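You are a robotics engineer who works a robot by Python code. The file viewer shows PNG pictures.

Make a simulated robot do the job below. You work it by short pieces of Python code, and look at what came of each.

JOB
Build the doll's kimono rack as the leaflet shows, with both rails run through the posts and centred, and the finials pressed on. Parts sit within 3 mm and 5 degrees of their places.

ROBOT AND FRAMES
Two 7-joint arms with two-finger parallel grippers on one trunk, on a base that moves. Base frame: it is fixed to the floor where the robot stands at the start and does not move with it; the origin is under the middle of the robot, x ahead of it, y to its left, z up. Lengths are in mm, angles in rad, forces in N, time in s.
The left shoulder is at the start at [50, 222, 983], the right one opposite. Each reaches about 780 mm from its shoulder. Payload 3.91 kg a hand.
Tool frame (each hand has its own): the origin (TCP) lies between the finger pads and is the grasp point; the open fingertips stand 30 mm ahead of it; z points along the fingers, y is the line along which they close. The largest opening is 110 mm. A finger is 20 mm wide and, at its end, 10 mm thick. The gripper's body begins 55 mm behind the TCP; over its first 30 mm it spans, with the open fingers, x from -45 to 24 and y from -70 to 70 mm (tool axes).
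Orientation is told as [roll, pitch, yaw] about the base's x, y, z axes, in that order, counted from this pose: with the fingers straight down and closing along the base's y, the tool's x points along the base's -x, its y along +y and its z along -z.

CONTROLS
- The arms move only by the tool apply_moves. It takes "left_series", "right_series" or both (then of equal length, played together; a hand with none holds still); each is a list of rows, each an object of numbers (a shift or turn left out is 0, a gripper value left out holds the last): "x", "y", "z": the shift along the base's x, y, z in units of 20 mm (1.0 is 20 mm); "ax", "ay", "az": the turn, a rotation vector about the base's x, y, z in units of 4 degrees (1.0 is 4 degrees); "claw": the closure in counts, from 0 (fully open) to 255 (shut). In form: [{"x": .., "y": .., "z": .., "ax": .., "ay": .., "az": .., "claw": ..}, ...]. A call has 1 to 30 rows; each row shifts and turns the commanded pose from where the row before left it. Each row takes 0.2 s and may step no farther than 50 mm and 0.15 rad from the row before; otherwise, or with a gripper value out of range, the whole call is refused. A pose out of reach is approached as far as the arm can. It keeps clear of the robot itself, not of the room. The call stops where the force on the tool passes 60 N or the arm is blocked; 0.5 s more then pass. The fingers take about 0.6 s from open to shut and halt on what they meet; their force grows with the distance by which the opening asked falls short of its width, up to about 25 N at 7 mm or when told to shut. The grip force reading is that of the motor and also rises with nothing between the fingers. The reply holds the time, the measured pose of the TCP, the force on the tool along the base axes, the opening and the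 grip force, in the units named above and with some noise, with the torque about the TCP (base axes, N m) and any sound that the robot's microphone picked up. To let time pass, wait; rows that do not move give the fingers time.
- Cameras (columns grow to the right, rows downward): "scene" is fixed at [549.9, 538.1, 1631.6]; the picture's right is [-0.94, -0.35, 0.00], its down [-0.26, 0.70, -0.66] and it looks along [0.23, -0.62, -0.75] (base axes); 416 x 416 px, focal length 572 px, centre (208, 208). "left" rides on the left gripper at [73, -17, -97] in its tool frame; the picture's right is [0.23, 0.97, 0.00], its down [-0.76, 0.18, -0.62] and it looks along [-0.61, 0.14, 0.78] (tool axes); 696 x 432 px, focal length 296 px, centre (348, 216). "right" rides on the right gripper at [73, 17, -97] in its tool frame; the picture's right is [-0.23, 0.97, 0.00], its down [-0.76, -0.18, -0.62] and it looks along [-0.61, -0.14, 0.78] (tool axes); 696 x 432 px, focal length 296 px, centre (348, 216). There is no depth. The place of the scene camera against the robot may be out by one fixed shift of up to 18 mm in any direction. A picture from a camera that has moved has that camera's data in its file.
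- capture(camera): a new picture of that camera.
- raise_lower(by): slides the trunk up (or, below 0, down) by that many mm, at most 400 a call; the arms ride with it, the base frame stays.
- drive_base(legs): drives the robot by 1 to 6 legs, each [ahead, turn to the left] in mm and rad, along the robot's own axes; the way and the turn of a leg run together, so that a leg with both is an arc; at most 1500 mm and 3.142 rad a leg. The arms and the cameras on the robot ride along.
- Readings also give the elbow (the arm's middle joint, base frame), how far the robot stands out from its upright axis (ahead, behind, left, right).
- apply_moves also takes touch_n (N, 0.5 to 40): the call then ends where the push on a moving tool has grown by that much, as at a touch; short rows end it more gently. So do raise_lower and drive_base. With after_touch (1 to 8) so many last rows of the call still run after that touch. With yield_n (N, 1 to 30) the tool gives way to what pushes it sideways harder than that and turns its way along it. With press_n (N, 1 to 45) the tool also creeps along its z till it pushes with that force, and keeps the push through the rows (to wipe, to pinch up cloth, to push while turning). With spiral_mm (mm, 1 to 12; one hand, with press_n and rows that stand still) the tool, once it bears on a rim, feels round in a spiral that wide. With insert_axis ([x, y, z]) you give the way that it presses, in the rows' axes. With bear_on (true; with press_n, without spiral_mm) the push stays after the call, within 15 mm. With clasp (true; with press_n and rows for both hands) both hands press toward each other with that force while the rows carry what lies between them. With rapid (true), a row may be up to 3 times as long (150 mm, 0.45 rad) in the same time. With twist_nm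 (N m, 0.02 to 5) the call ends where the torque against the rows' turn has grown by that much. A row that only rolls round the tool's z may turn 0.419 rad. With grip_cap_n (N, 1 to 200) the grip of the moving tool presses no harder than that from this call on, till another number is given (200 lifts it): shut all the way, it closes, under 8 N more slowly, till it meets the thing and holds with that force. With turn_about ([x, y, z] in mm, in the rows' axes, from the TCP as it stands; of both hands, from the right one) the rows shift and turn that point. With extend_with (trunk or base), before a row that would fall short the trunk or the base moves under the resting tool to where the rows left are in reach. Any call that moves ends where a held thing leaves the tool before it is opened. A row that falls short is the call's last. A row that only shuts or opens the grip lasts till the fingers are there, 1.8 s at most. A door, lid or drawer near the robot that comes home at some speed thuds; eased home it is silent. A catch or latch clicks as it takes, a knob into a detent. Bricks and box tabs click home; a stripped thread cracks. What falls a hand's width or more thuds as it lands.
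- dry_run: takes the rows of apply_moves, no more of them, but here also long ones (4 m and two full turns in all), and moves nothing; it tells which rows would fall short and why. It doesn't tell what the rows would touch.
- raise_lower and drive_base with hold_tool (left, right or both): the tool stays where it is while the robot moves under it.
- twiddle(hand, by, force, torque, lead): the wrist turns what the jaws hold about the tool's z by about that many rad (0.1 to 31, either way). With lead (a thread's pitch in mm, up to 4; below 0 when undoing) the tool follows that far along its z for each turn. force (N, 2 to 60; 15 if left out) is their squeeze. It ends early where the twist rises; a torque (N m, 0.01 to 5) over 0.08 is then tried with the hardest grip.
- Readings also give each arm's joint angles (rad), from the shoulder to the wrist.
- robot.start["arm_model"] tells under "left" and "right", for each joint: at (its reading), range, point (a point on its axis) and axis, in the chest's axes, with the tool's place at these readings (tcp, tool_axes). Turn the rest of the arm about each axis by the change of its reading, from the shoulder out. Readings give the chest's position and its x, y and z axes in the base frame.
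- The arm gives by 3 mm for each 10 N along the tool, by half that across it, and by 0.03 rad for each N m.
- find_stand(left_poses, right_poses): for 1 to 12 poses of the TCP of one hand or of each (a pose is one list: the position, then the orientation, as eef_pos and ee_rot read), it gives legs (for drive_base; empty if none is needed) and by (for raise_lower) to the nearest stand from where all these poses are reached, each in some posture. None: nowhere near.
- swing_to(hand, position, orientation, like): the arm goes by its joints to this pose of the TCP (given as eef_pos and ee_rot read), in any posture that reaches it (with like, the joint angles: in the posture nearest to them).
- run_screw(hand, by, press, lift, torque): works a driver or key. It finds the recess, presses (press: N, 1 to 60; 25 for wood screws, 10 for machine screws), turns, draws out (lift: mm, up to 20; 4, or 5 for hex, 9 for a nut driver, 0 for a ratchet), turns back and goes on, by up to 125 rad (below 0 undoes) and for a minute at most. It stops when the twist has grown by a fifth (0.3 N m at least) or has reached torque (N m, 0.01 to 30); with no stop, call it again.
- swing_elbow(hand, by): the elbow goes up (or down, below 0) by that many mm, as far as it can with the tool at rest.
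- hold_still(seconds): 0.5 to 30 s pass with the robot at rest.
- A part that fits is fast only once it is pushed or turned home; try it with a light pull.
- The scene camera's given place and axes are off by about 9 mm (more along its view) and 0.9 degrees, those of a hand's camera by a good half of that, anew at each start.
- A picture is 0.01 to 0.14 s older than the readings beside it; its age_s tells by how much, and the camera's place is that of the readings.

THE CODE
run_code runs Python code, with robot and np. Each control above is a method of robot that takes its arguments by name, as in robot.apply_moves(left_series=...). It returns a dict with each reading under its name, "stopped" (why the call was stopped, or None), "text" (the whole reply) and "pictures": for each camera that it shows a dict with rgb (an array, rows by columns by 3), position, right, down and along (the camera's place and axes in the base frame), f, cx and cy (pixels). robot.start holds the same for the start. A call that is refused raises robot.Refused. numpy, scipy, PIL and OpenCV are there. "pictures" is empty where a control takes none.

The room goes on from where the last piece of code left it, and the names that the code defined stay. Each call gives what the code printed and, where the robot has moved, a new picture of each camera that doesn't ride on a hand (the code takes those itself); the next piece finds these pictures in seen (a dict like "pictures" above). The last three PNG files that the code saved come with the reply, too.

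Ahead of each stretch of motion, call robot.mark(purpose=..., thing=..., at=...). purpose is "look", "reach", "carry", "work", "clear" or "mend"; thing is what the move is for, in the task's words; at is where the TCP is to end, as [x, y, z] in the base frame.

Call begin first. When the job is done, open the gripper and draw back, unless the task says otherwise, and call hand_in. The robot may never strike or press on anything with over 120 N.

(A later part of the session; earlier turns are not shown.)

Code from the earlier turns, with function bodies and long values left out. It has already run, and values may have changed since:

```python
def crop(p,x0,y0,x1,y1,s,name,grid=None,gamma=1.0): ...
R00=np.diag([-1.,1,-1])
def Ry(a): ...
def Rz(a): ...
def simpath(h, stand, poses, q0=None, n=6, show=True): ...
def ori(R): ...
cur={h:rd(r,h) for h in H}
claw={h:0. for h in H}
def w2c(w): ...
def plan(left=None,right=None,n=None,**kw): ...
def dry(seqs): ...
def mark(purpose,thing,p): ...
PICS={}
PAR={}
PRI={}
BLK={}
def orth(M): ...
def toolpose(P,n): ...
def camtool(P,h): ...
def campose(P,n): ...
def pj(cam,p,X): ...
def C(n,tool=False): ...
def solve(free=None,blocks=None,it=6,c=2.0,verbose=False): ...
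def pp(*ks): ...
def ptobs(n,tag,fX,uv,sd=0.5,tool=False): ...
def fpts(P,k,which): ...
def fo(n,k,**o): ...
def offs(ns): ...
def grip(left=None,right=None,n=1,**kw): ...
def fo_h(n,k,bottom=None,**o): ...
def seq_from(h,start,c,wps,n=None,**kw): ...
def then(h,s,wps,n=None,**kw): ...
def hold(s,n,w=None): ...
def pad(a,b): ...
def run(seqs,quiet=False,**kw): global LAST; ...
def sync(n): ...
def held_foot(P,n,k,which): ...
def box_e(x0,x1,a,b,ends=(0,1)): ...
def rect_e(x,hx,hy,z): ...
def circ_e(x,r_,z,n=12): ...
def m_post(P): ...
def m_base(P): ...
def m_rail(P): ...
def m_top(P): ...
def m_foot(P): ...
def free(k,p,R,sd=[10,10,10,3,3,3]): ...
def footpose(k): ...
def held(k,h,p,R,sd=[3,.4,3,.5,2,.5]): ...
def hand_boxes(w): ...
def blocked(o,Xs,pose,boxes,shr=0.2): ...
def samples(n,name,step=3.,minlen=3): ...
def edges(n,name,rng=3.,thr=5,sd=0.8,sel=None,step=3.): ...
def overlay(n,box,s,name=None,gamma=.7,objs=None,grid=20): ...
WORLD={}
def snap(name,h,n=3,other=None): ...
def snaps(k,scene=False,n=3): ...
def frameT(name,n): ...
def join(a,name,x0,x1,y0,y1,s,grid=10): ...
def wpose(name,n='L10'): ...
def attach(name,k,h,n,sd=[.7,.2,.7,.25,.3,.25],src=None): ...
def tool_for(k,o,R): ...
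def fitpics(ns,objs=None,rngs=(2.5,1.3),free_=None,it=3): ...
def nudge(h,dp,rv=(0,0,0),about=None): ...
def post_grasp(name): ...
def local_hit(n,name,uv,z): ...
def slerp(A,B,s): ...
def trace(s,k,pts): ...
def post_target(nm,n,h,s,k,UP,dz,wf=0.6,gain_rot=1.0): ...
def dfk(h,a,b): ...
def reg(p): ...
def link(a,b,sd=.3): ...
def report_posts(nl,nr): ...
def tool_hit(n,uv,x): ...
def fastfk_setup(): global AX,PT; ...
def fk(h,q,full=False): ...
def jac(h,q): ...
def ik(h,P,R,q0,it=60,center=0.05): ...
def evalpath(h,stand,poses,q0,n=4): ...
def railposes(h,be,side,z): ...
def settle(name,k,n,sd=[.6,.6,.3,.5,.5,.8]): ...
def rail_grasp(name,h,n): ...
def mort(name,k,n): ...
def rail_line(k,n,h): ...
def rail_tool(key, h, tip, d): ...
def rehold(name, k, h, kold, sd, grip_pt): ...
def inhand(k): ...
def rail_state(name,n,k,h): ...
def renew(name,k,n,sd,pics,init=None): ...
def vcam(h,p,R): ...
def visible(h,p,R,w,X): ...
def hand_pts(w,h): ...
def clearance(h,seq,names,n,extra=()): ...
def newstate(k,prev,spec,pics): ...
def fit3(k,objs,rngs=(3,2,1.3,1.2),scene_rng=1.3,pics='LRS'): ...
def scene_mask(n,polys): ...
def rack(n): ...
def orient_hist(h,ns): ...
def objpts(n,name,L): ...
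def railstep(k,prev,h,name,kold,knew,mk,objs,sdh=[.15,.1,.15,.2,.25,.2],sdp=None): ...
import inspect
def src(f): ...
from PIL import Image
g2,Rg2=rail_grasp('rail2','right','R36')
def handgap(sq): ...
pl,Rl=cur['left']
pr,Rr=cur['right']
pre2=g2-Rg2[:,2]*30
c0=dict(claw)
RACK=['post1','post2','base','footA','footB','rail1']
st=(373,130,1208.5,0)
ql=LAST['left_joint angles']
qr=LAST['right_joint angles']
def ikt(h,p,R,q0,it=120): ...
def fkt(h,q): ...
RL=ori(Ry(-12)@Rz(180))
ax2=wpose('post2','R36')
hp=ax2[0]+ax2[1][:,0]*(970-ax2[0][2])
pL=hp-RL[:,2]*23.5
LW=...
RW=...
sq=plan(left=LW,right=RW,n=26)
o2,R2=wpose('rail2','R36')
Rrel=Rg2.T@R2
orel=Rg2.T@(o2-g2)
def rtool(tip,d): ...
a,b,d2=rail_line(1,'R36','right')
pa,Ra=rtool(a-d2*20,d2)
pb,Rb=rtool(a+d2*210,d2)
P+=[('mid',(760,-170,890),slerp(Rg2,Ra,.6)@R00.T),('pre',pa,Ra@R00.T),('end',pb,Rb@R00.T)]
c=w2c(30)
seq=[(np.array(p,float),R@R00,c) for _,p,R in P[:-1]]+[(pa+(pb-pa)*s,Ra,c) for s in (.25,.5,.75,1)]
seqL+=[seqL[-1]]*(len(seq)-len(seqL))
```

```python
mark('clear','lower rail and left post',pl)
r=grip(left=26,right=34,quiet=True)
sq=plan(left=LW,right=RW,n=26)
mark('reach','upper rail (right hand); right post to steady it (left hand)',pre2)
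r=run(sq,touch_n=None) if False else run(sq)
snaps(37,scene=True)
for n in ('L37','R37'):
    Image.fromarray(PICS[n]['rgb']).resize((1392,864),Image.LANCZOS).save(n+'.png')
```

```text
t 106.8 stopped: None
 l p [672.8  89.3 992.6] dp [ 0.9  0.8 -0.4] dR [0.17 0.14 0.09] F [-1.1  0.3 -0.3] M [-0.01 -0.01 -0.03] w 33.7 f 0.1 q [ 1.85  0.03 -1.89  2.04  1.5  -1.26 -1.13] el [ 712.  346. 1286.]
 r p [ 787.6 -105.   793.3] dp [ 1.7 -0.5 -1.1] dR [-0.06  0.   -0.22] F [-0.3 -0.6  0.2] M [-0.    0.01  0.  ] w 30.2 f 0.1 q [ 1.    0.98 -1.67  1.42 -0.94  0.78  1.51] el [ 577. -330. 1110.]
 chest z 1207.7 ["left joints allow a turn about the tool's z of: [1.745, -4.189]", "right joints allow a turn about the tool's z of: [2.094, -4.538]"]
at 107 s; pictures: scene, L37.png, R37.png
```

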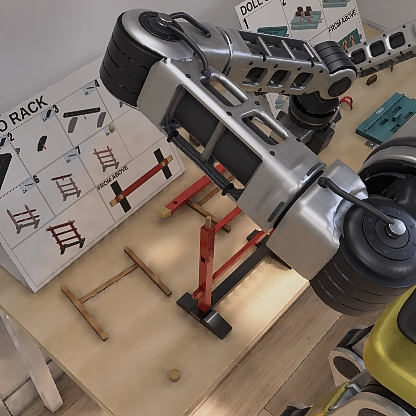

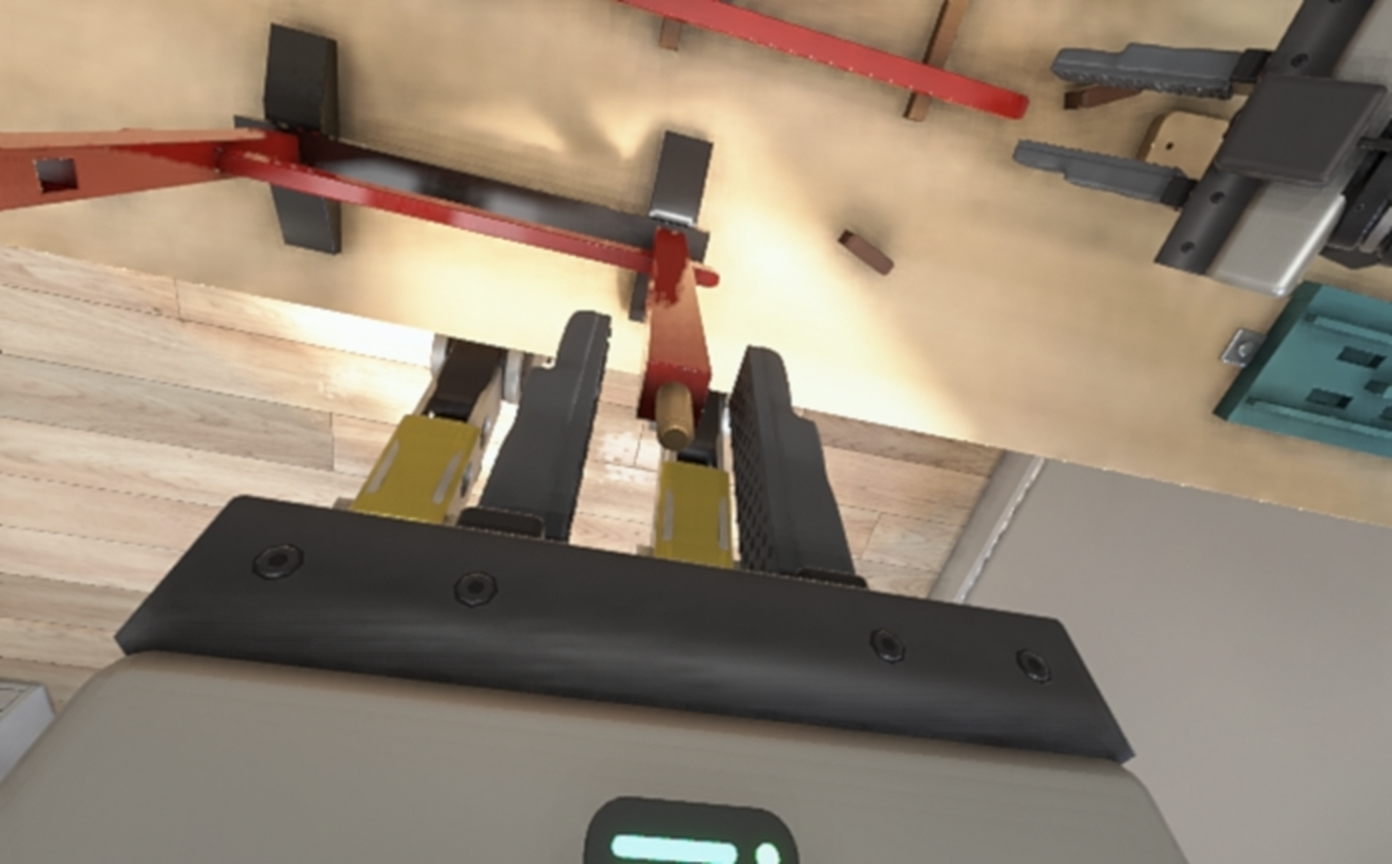

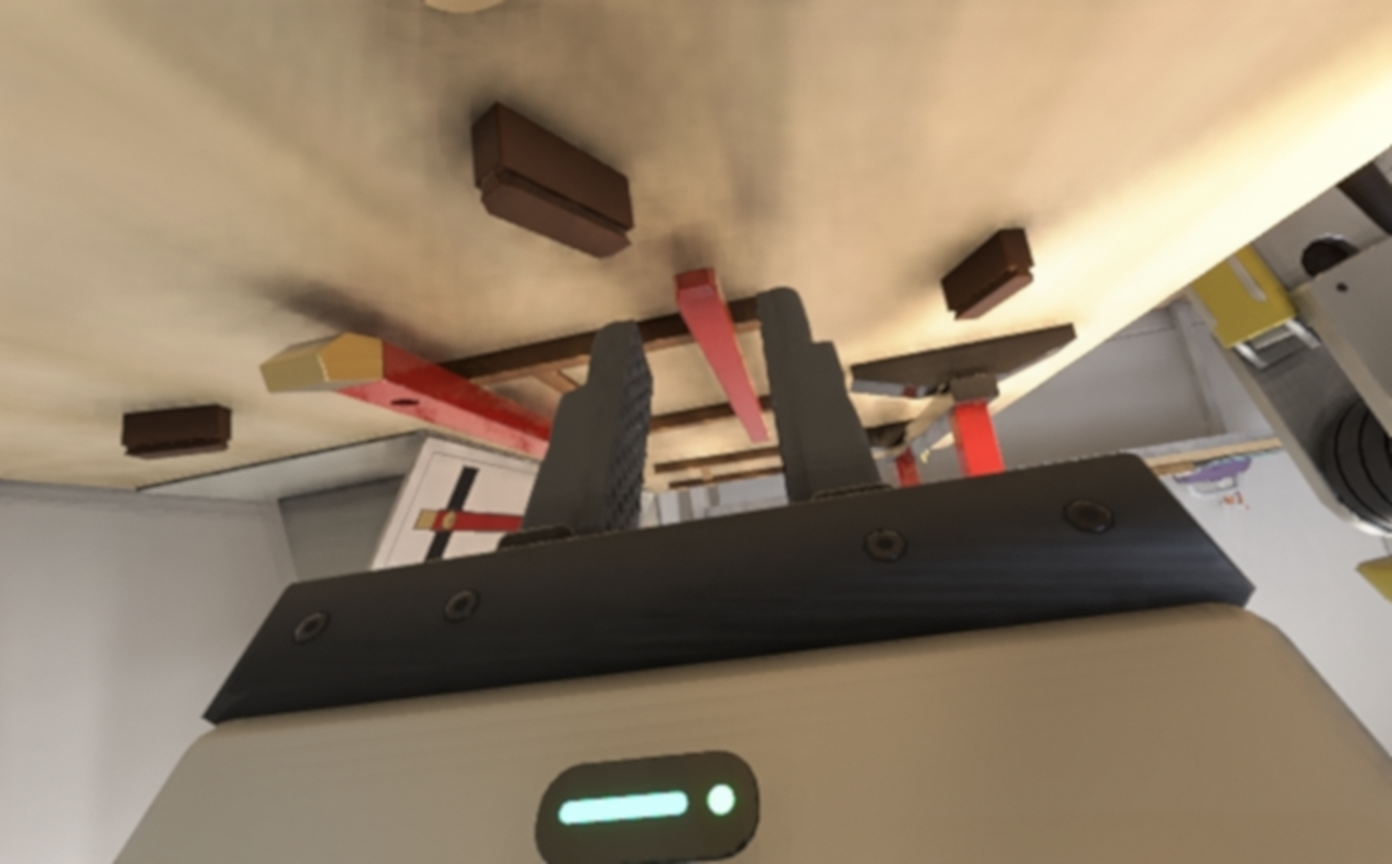

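```python
Pk=['L37','R37','S37']
newstate(37,'R36',dict(post1=[.3,.5,.2,.4,.4,.5],post2=[.3,.4,.2,.4,.4,.4],rail1=[.4,.5,.4,.4,.3,.3]),Pk)
fit3(37,['post1','post2','base','footA','footB','rail1','rail2','top'],rngs=(3,2,1.3,1.2))
rack('L37');rail_state('rail1','L37',0,'left')
print(toolpose(PAR,'L37'),cur['left']);print(toolpose(PAR,'R37'),cur['right'])
print(rail_grasp('rail2','right','R37'),wpose('rail2','R37'),wpose('top','R37'))
overlay('L37',(0,0,400,240),3.5,'a.png')
overlay('R37',(110,120,550,260),3.2,'b.png')
```

```text
post1 base [678.07 287.67 772.03] top [676.75 285.35 982.01] lean u,v (deg) [-0.36 -0.63] yaw -0.4
post2 base [676.43  88.93 771.83] top [676.47  88.46 981.83] lean u,v (deg) [ 0.01 -0.13] yaw 0.6
bar holes [677.8  288.75 765.88] [676.7   88.75 765.68] feet [678.14 288.56 759.64] [676.97  88.63 759.56]
tip (along,u,z) [222.37  -0.34  -0.97] end [-26.75   1.     0.75] roll 0.17
(array([672.11 ,  88.542, 991.748]), array([[ 0.979,  0.002,  0.206],
       [ 0.001, -1.   ,  0.004],
       [ 0.206, -0.004, -0.979]])) (array([671.847,  88.5  , 992.984]), array([[ 0.978, -0.   ,  0.208],
       [-0.   , -1.   ,  0.   ],
       [ 0.208, -0.   , -0.978]]))
(array([ 785.906, -104.543,  793.605]), array([[-0.007, -1.   ,  0.006],
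       [-0.767,  0.009,  0.641],
       [-0.641, -0.   , -0.767]])) (array([ 785.862, -104.465,  794.381]), array([[-0.004, -1.   ,  0.004],
       [-0.766,  0.006,  0.643],
       [-0.643,  0.   , -0.766]]))
(array([786.168, -85.204, 771.4  ]), array([[-0.004, -1.   ,  0.003],
       [-0.766,  0.005,  0.643],
       [-0.643,  0.   , -0.766]])) (array([786.762,  38.358, 753.92 ]), array([[-0.005,  1.   , -0.001],
       [-1.   , -0.005,  0.   ],
       [ 0.   ,  0.001,  1.   ]])) (array([890.624,  38.059, 756.576]), array([[-0.004,  1.   , -0.005],
       [-1.   , -0.004, -0.001],
       [-0.001,  0.005,  1.   ]]))
at 107 s; pictures: a.png, b.png
```

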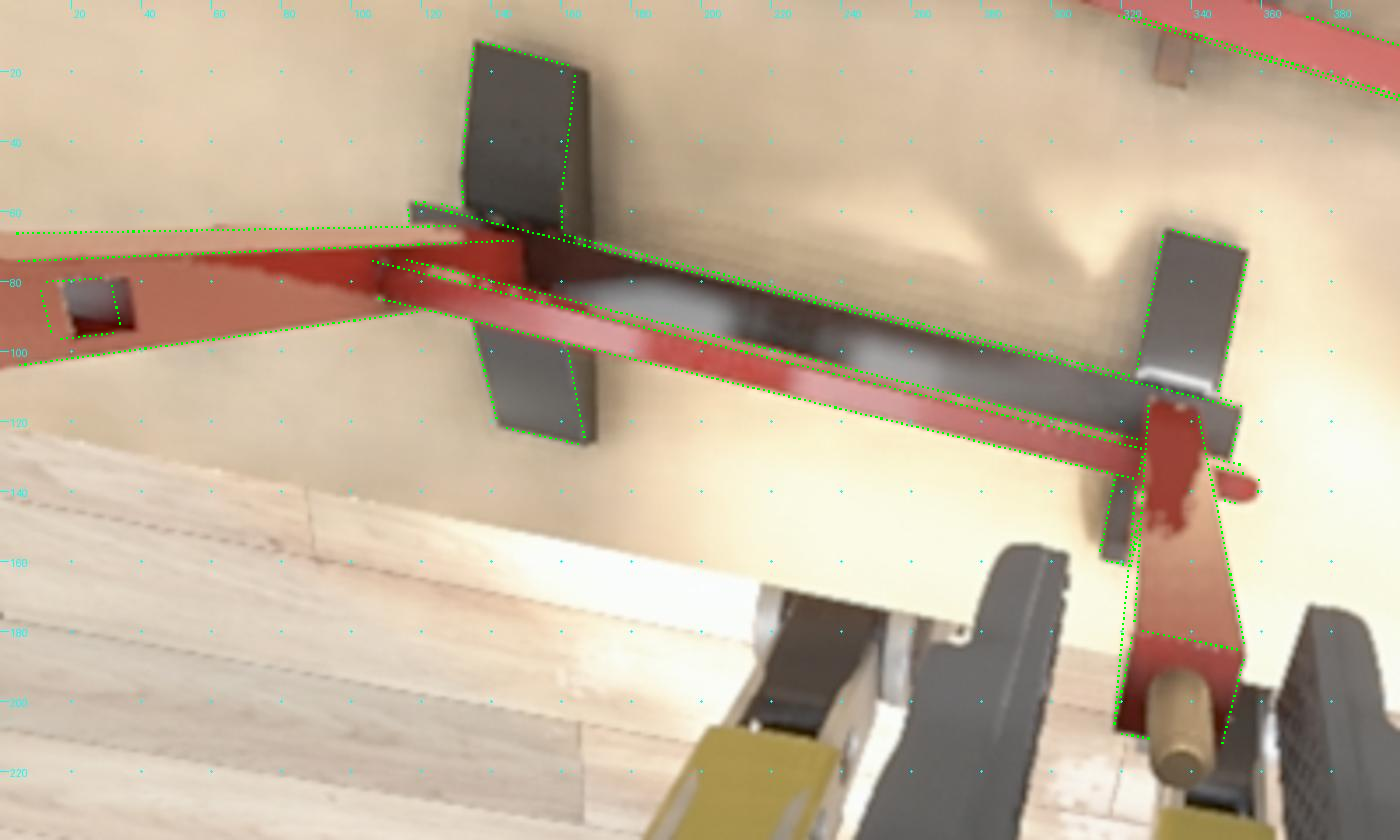

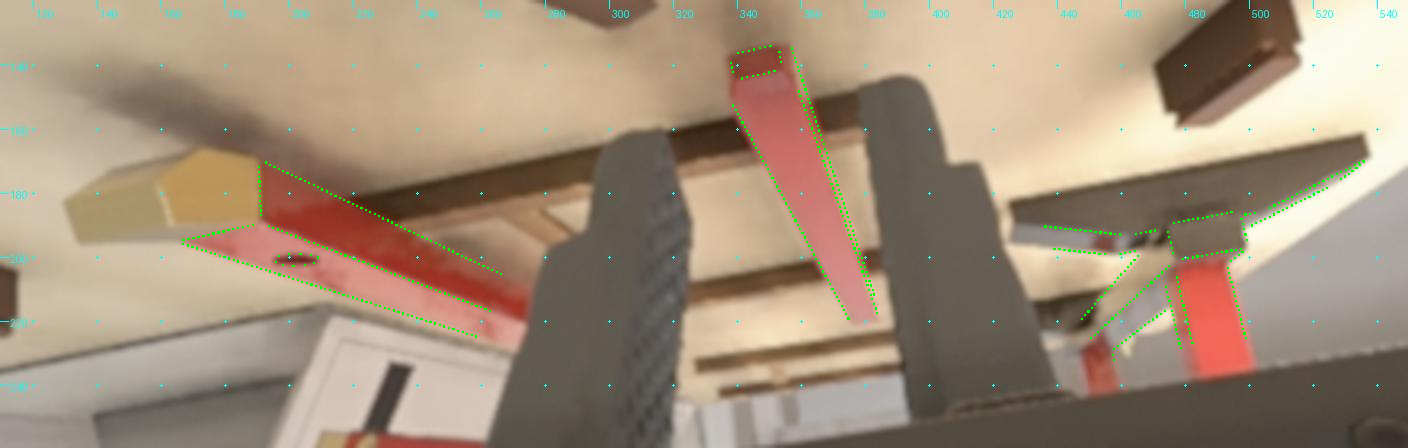

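```python
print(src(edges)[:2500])
overlay('S37',(165,200,285,345),7,'a.png')
overlay('R37',(420,150,550,250),9,'b.png')
crop(PICS['L37'],0,50,160,120,8,'c.png',grid=20)
```

```text
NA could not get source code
at 107 s; pictures: a.png, b.png, c.png
```

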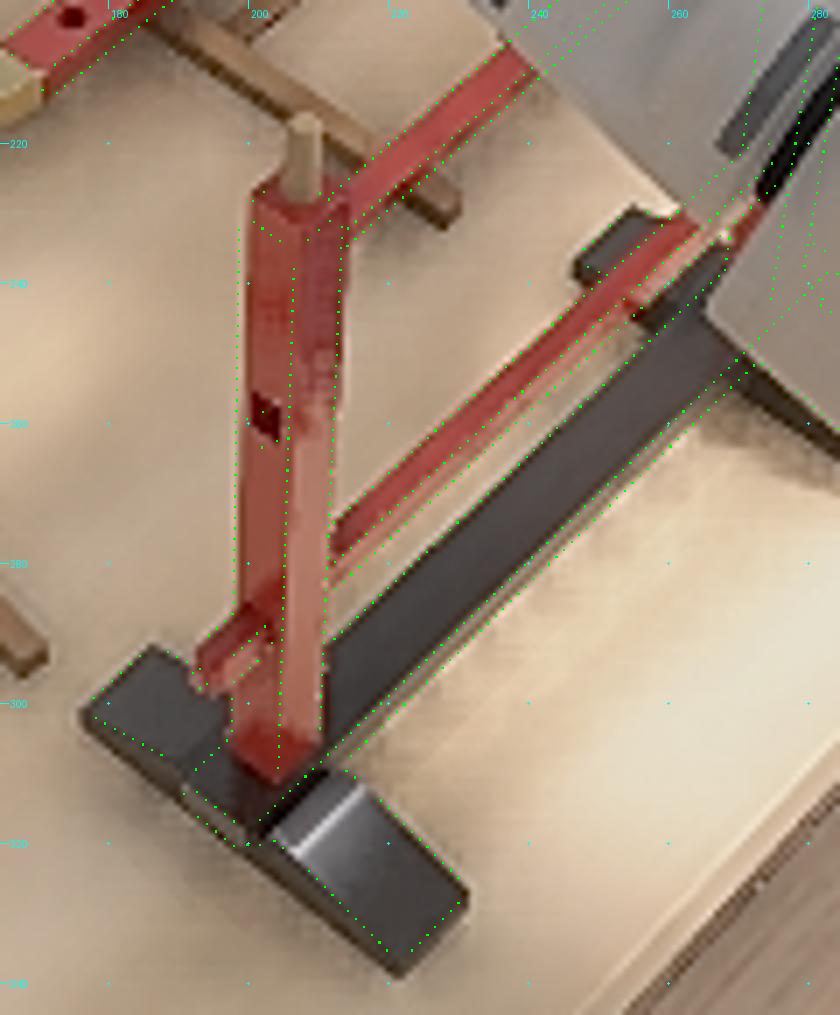

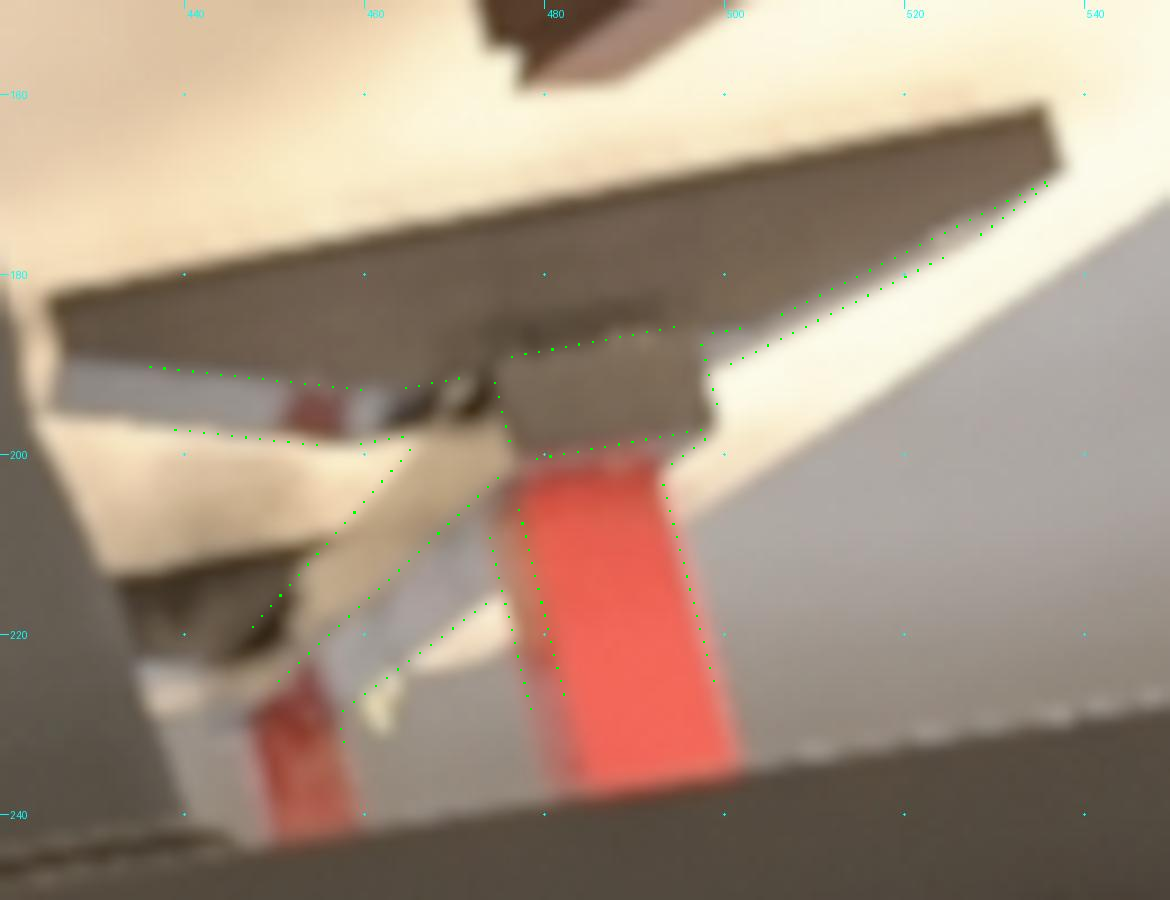

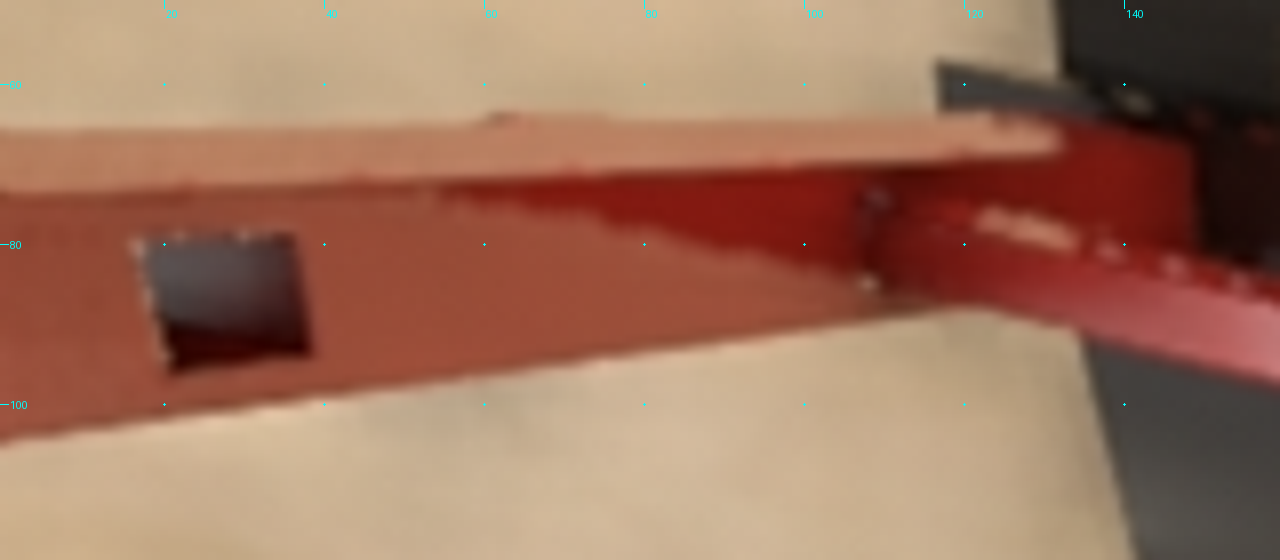

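```python
k='post1_37';print(PAR[k],PRI[k])
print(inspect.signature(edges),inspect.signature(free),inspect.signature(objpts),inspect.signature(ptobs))
print([b for b in BLK][-12:])
```

```text
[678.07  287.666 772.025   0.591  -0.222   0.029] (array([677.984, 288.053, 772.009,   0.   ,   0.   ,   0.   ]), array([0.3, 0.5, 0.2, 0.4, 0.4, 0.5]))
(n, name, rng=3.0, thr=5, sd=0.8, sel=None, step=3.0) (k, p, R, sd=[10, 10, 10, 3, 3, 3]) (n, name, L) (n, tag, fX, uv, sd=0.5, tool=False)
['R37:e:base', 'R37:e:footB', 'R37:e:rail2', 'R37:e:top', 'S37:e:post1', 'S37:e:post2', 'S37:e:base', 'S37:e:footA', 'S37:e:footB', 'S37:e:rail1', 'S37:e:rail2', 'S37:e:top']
at 107 s; pictures: none, as the robot has not moved
```

```python
PRI[k]=(PRI[k][0],np.array([.3,.7,.3,3,1,.5]));PAR[k][3]=1.8
PRI['rail1_37']=(PRI['rail1_37'][0],np.array([.4,2,.4,.4,.3,.3]))
for b in list(BLK):
    if b.startswith('S37:e:') and b.split(':')[2] in('post2','top','rail2','footB'): del BLK[b]
for rng in (3,2,1.3,1.2):
    for nm in ['post1','rail1','base','footA','footB','post2']: edges('L37',nm,rng=rng)
    for nm in ['post1','footA']: edges('S37',nm,rng=min(rng,1.5))
    solve(it=3)
rack('L37');rail_state('rail1','L37',0,'left');pp(k);pp('rail1_37')
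print(toolpose(PAR,'L37'))
overlay('S37',(165,200,285,345),7,'a.png',objs=['post1','rail1'])
overlay('L37',(0,50,160,120),8,'c.png',objs=['post1','rail1'])
overlay('L37',(300,100,380,230),8,'b.png',objs=['post2','rail1'])
```

```text
post1 base [678.07 288.25 772.08] top [678.44 280.44 981.94] lean u,v (deg) [ 0.1  -2.13] yaw -0.5
post2 base [676.45  88.94 771.84] top [676.55  88.5  981.84] lean u,v (deg) [ 0.03 -0.12] yaw 0.6
bar holes [677.82 288.73 765.87] [676.72  88.73 765.68] feet [678.17 288.54 759.64] [676.98  88.6  759.56]
tip (along,u,z) [220.95  -0.25  -0.99] end [-28.17   0.45   0.73] roll 0.17
post1_37 [678.07 288.25 772.08   2.09   0.24  -0.08] +- [0.25 0.57 0.25 0.23 0.13 0.44]
rail1_37 [677.45 189.64 831.51   0.12  -0.03  -0.15] +- [0.18 0.51 0.34 0.32 0.3  0.14]
(array([672.214,  88.586, 991.743]), array([[ 0.979,  0.002,  0.206],
       [ 0.001, -1.   ,  0.004],
       [ 0.206, -0.003, -0.979]]))
at 107 s; pictures: a.png, c.png, b.png
```

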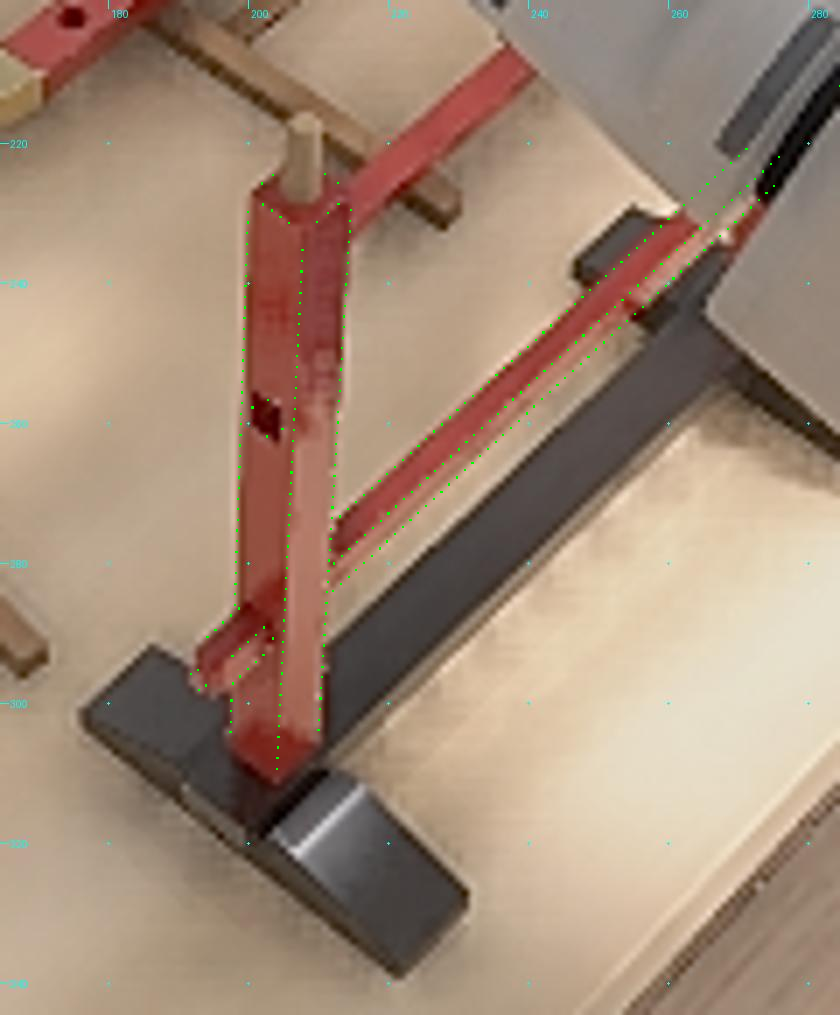

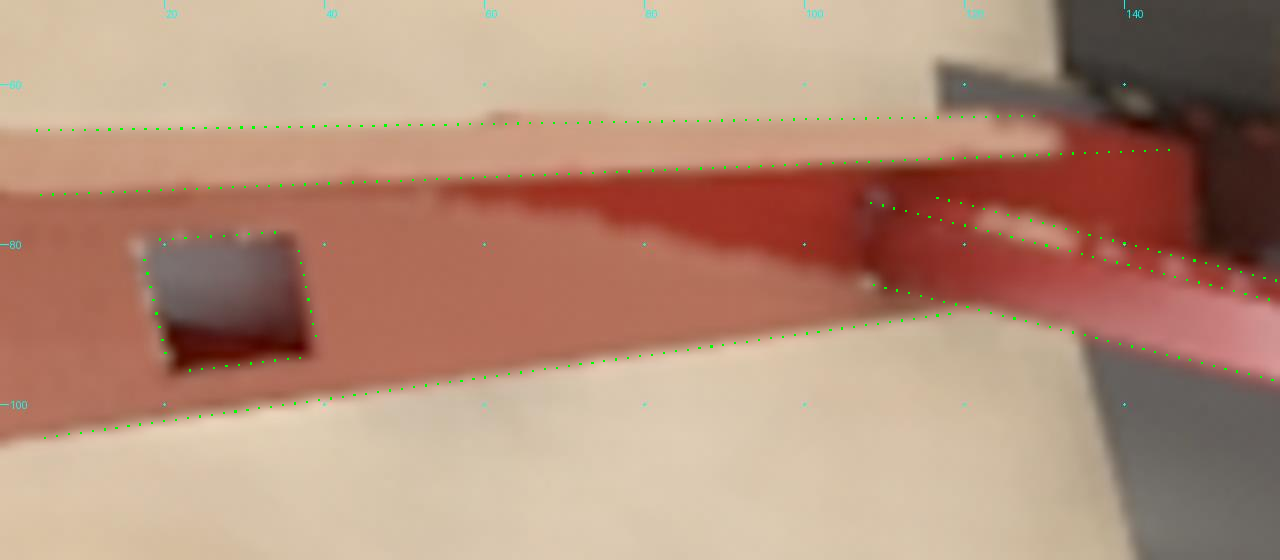

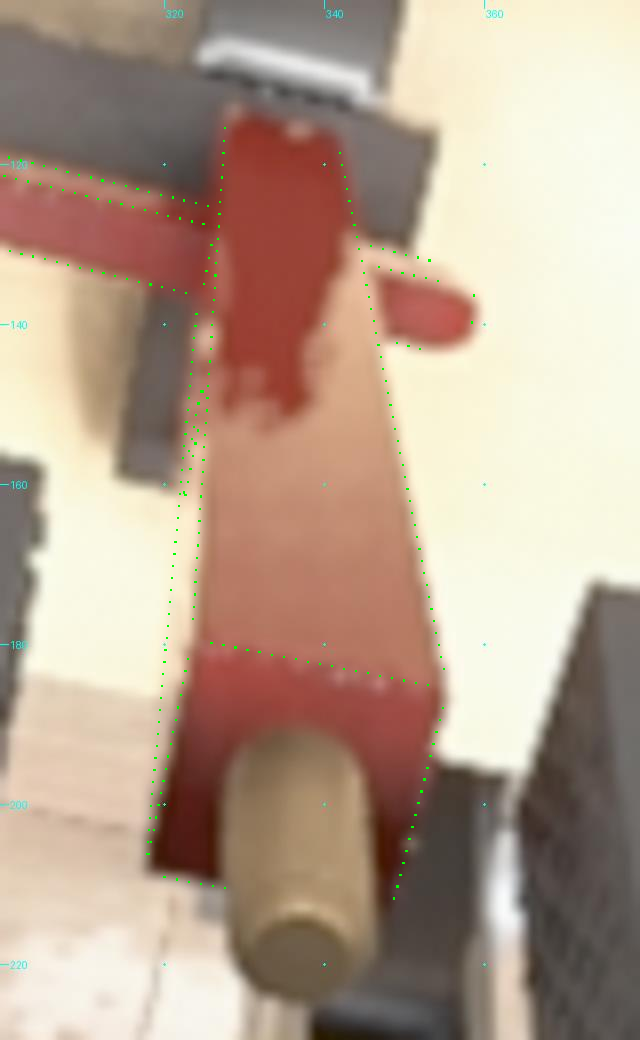

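```python
sync('R37')
g2,Rg2=rail_grasp('rail2','right','R37');g2=g2+wpose('rail2','R37')[1][:,0]*13;print(g2)
pL,RL=cur['left'];pR,RR=cur['right']
mark('reach','upper rail; right post to steady it',g2)
sr=plan(right=[(g2,Rg2,30)],n=4)['right']
sl=[(pL,RL,w2c(w)) for w in (28,22,16,10)]
r=run({'left':sl,'right':sr})
snaps(38,scene=False)
link('R37','R38');link('L37','L38',.15)
for rng in (2,1.3):
    for nm in ['rail2','top','footB','base']: edges('R38',nm,rng=rng)
    edges('L38','rail2',rng=rng)
    solve(it=3)
print(toolpose(PAR,'R38'),g2)
overlay('R38',(200,60,480,260),4,'b.png')
Image.fromarray(PICS['L38']['rgb']).resize((1392,864),Image.LANCZOS).save('a.png')
```

```text
[786.106 -98.202 771.401]
t 108.3 stopped: None
 l p [672.7  89.3 992.6] dp [ 0.8  0.8 -0.4] dR [0.17 0.14 0.09] F [-0.3 -0.   0.1] M [-0.04  0.    0.  ] w 15.0 f 15.2 q [ 1.85  0.03 -1.89  2.04  1.5  -1.26 -1.13] el [ 712.  346. 1286.]
 r p [786.6 -98.8 771.9] dp [ 0.5 -0.6  0.5] dR [-0.12  0.04 -0.05] F [-0.5  0.  -0.5] M [0.03 0.02 0.  ] w 30.2 f 0.0 q [ 0.95  0.93 -1.66  1.35 -0.92  0.76  1.47] el [ 578. -316. 1094.]
 chest z 1207.7 ["left joints allow a turn about the tool's z of: [1.745, -4.189]", "right joints allow a turn about the tool's z of: [2.094, -4.538]"]
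(array([786.168, -98.516, 771.905]), array([[-0.005, -1.   ,  0.004],
       [-0.768,  0.007,  0.641],
       [-0.641, -0.   , -0.768]])) [786.106 -98.202 771.401]
at 108 s; pictures: scene, b.png, a.png
```

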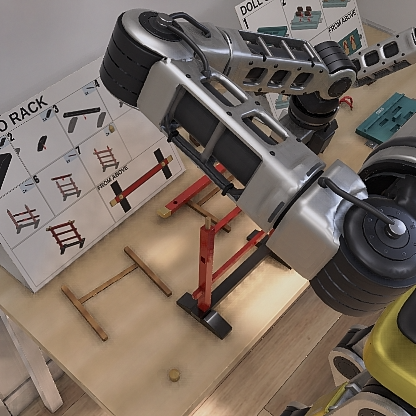

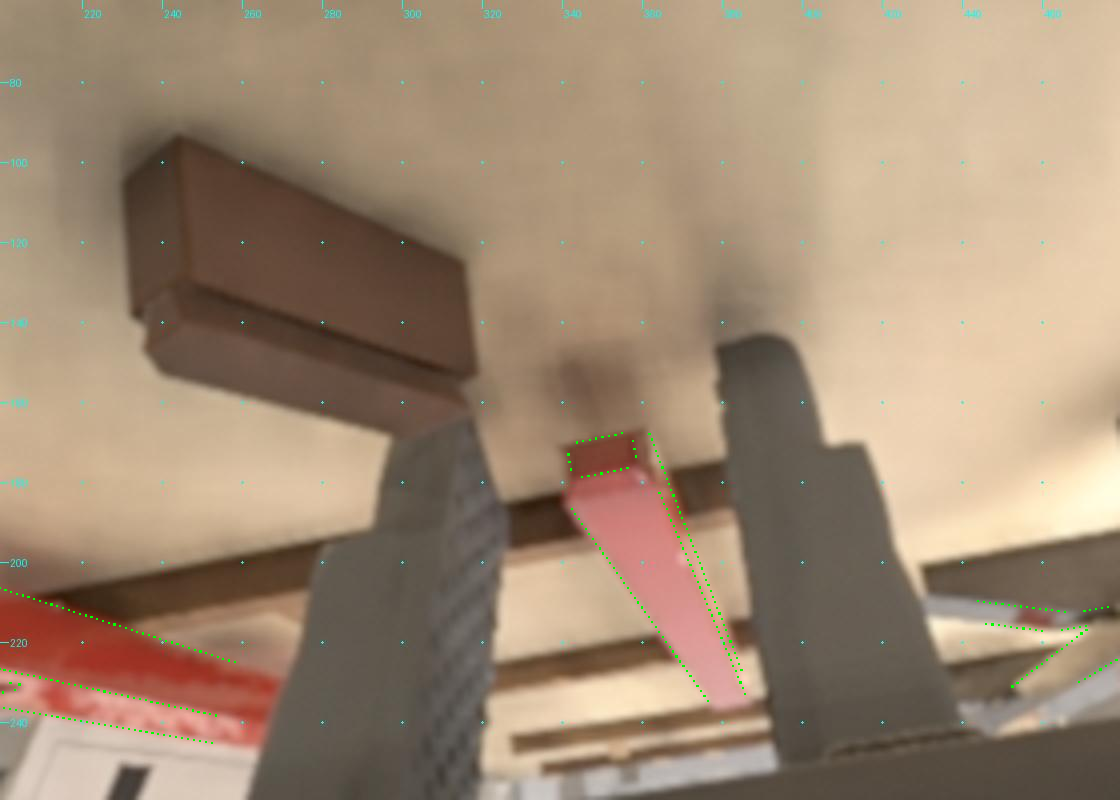

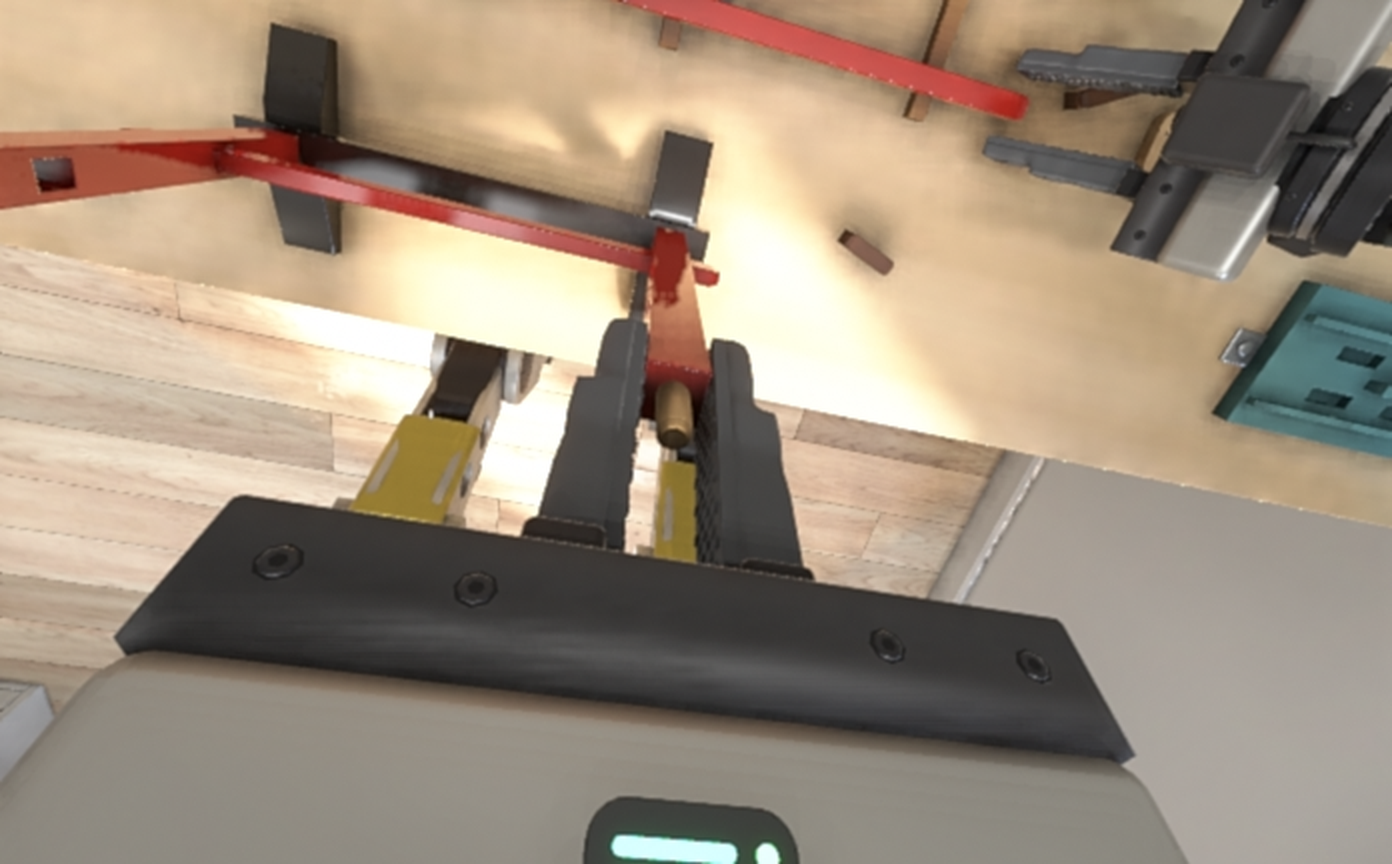

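```python
pR,RR=cur['right'];pL,RL=cur['left']
mark('reach','upper rail',pR)
r=run({'right':[(pR,RR,255)],'left':[(pL,RL,255)]})
snaps(39,scene=False)
link('R38','R39',.15);link('L38','L39',.15)
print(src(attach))
crop(PICS['R39'],270,110,430,260,6,'b.png',grid=20)
crop(PICS['L39'],420,0,620,120,6,'a.png',grid=20)
```

```text
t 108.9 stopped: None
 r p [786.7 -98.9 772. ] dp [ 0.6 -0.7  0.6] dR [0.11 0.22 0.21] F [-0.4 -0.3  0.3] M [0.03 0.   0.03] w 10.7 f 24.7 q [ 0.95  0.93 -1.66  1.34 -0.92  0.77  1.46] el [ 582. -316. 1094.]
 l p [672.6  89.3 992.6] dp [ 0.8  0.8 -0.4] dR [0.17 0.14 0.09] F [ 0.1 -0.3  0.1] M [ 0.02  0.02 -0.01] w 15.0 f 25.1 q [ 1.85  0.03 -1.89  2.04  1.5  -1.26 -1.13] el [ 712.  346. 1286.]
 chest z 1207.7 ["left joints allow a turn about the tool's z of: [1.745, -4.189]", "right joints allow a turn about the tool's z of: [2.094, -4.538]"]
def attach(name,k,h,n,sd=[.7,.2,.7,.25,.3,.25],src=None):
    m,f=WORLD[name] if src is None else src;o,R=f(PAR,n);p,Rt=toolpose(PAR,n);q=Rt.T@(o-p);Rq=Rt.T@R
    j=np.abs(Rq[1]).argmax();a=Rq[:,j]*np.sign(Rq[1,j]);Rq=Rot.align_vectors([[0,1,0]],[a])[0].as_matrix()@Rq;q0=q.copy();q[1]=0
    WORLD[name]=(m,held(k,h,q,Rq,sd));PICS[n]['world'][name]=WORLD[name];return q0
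at 109 s; pictures: scene, b.png, a.png
```

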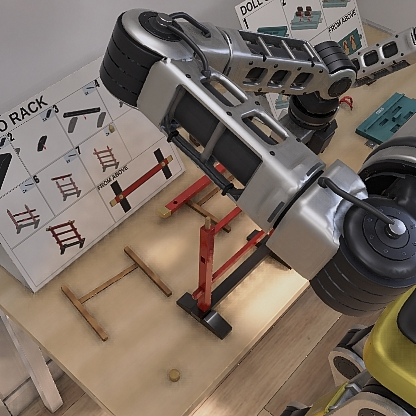

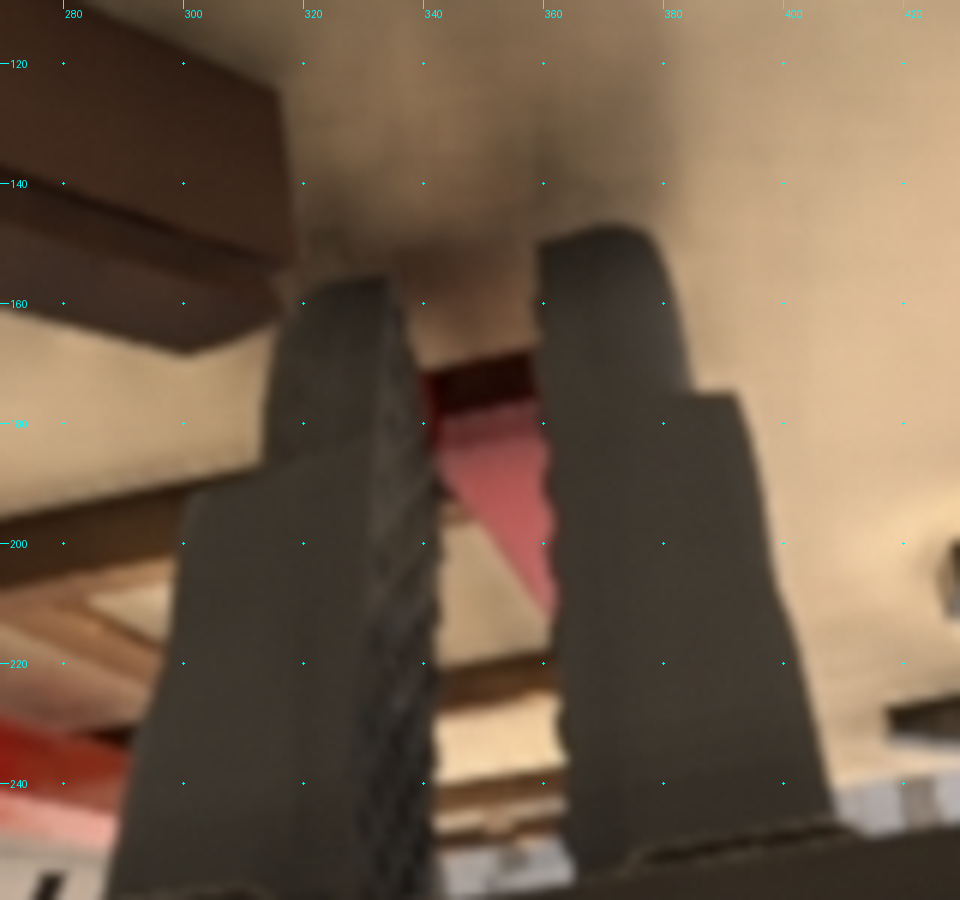

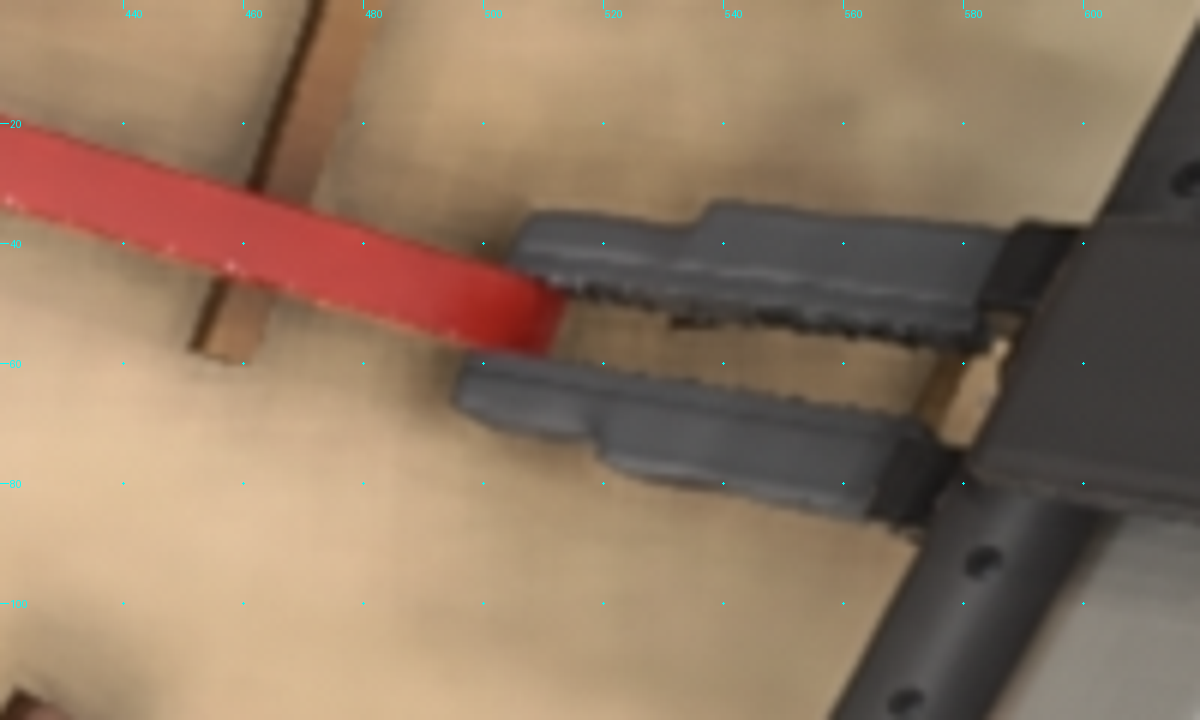

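```python
WORLD_rail2_rest=WORLD['rail2']
print(attach('rail2','rail2_h0','right','R39'))
pR,RR=cur['right'];pL,RL=cur['left']
tgt=pR+[0,-6,28]
mark('carry','upper rail',tgt)
r=run(plan(right=[(tgt,RR)],left=[(pL+[0,0,-1.3],RL)],n=4))
snaps(40,scene=True)
link('R39','R40');link('L39','L40',.2)
rehold('rail2','rail2_h1','right','rail2_h0',[.2,.2,.2,.7,1.5,.7],[111,0,0])
for q in ('L40','R40','S40'): PICS[q]['world']['rail2']=WORLD['rail2']
overlay('L40',(200,0,600,120),3.4,'a.png',objs=['rail2'])
overlay('R40',(270,110,430,260),6,'b.png',objs=['rail2'])
```

```text
[-92.741   0.626 101.827]
t 110.0 stopped: None
 l p [673.1  89.6 992.6] dp [1.3 1.1 0.9] dR [0.06 0.25 0.06] F [-0.1  0.8  2.1] M [0.   0.   0.01] w 15.0 f 25.0 q [ 1.85  0.04 -1.89  2.04  1.5  -1.26 -1.13] el [ 712.  346. 1287.]
 r p [ 787.  -103.8  799.4] dp [ 0.9  0.4 -0. ] dR [-0.01  0.13  0.08] F [ 0.5  0.9 -0.5] M [-0.04 -0.03  0.01] w 10.6 f 25.3 q [ 1.01  0.99 -1.66  1.42 -0.94  0.8   1.52] el [ 577. -329. 1109.]
 chest z 1207.7 ["left joints allow a turn about the tool's z of: [1.745, -4.189]", "right joints allow a turn about the tool's z of: [1.92, -4.538]"]
at 110 s; pictures: scene, a.png, b.png
```

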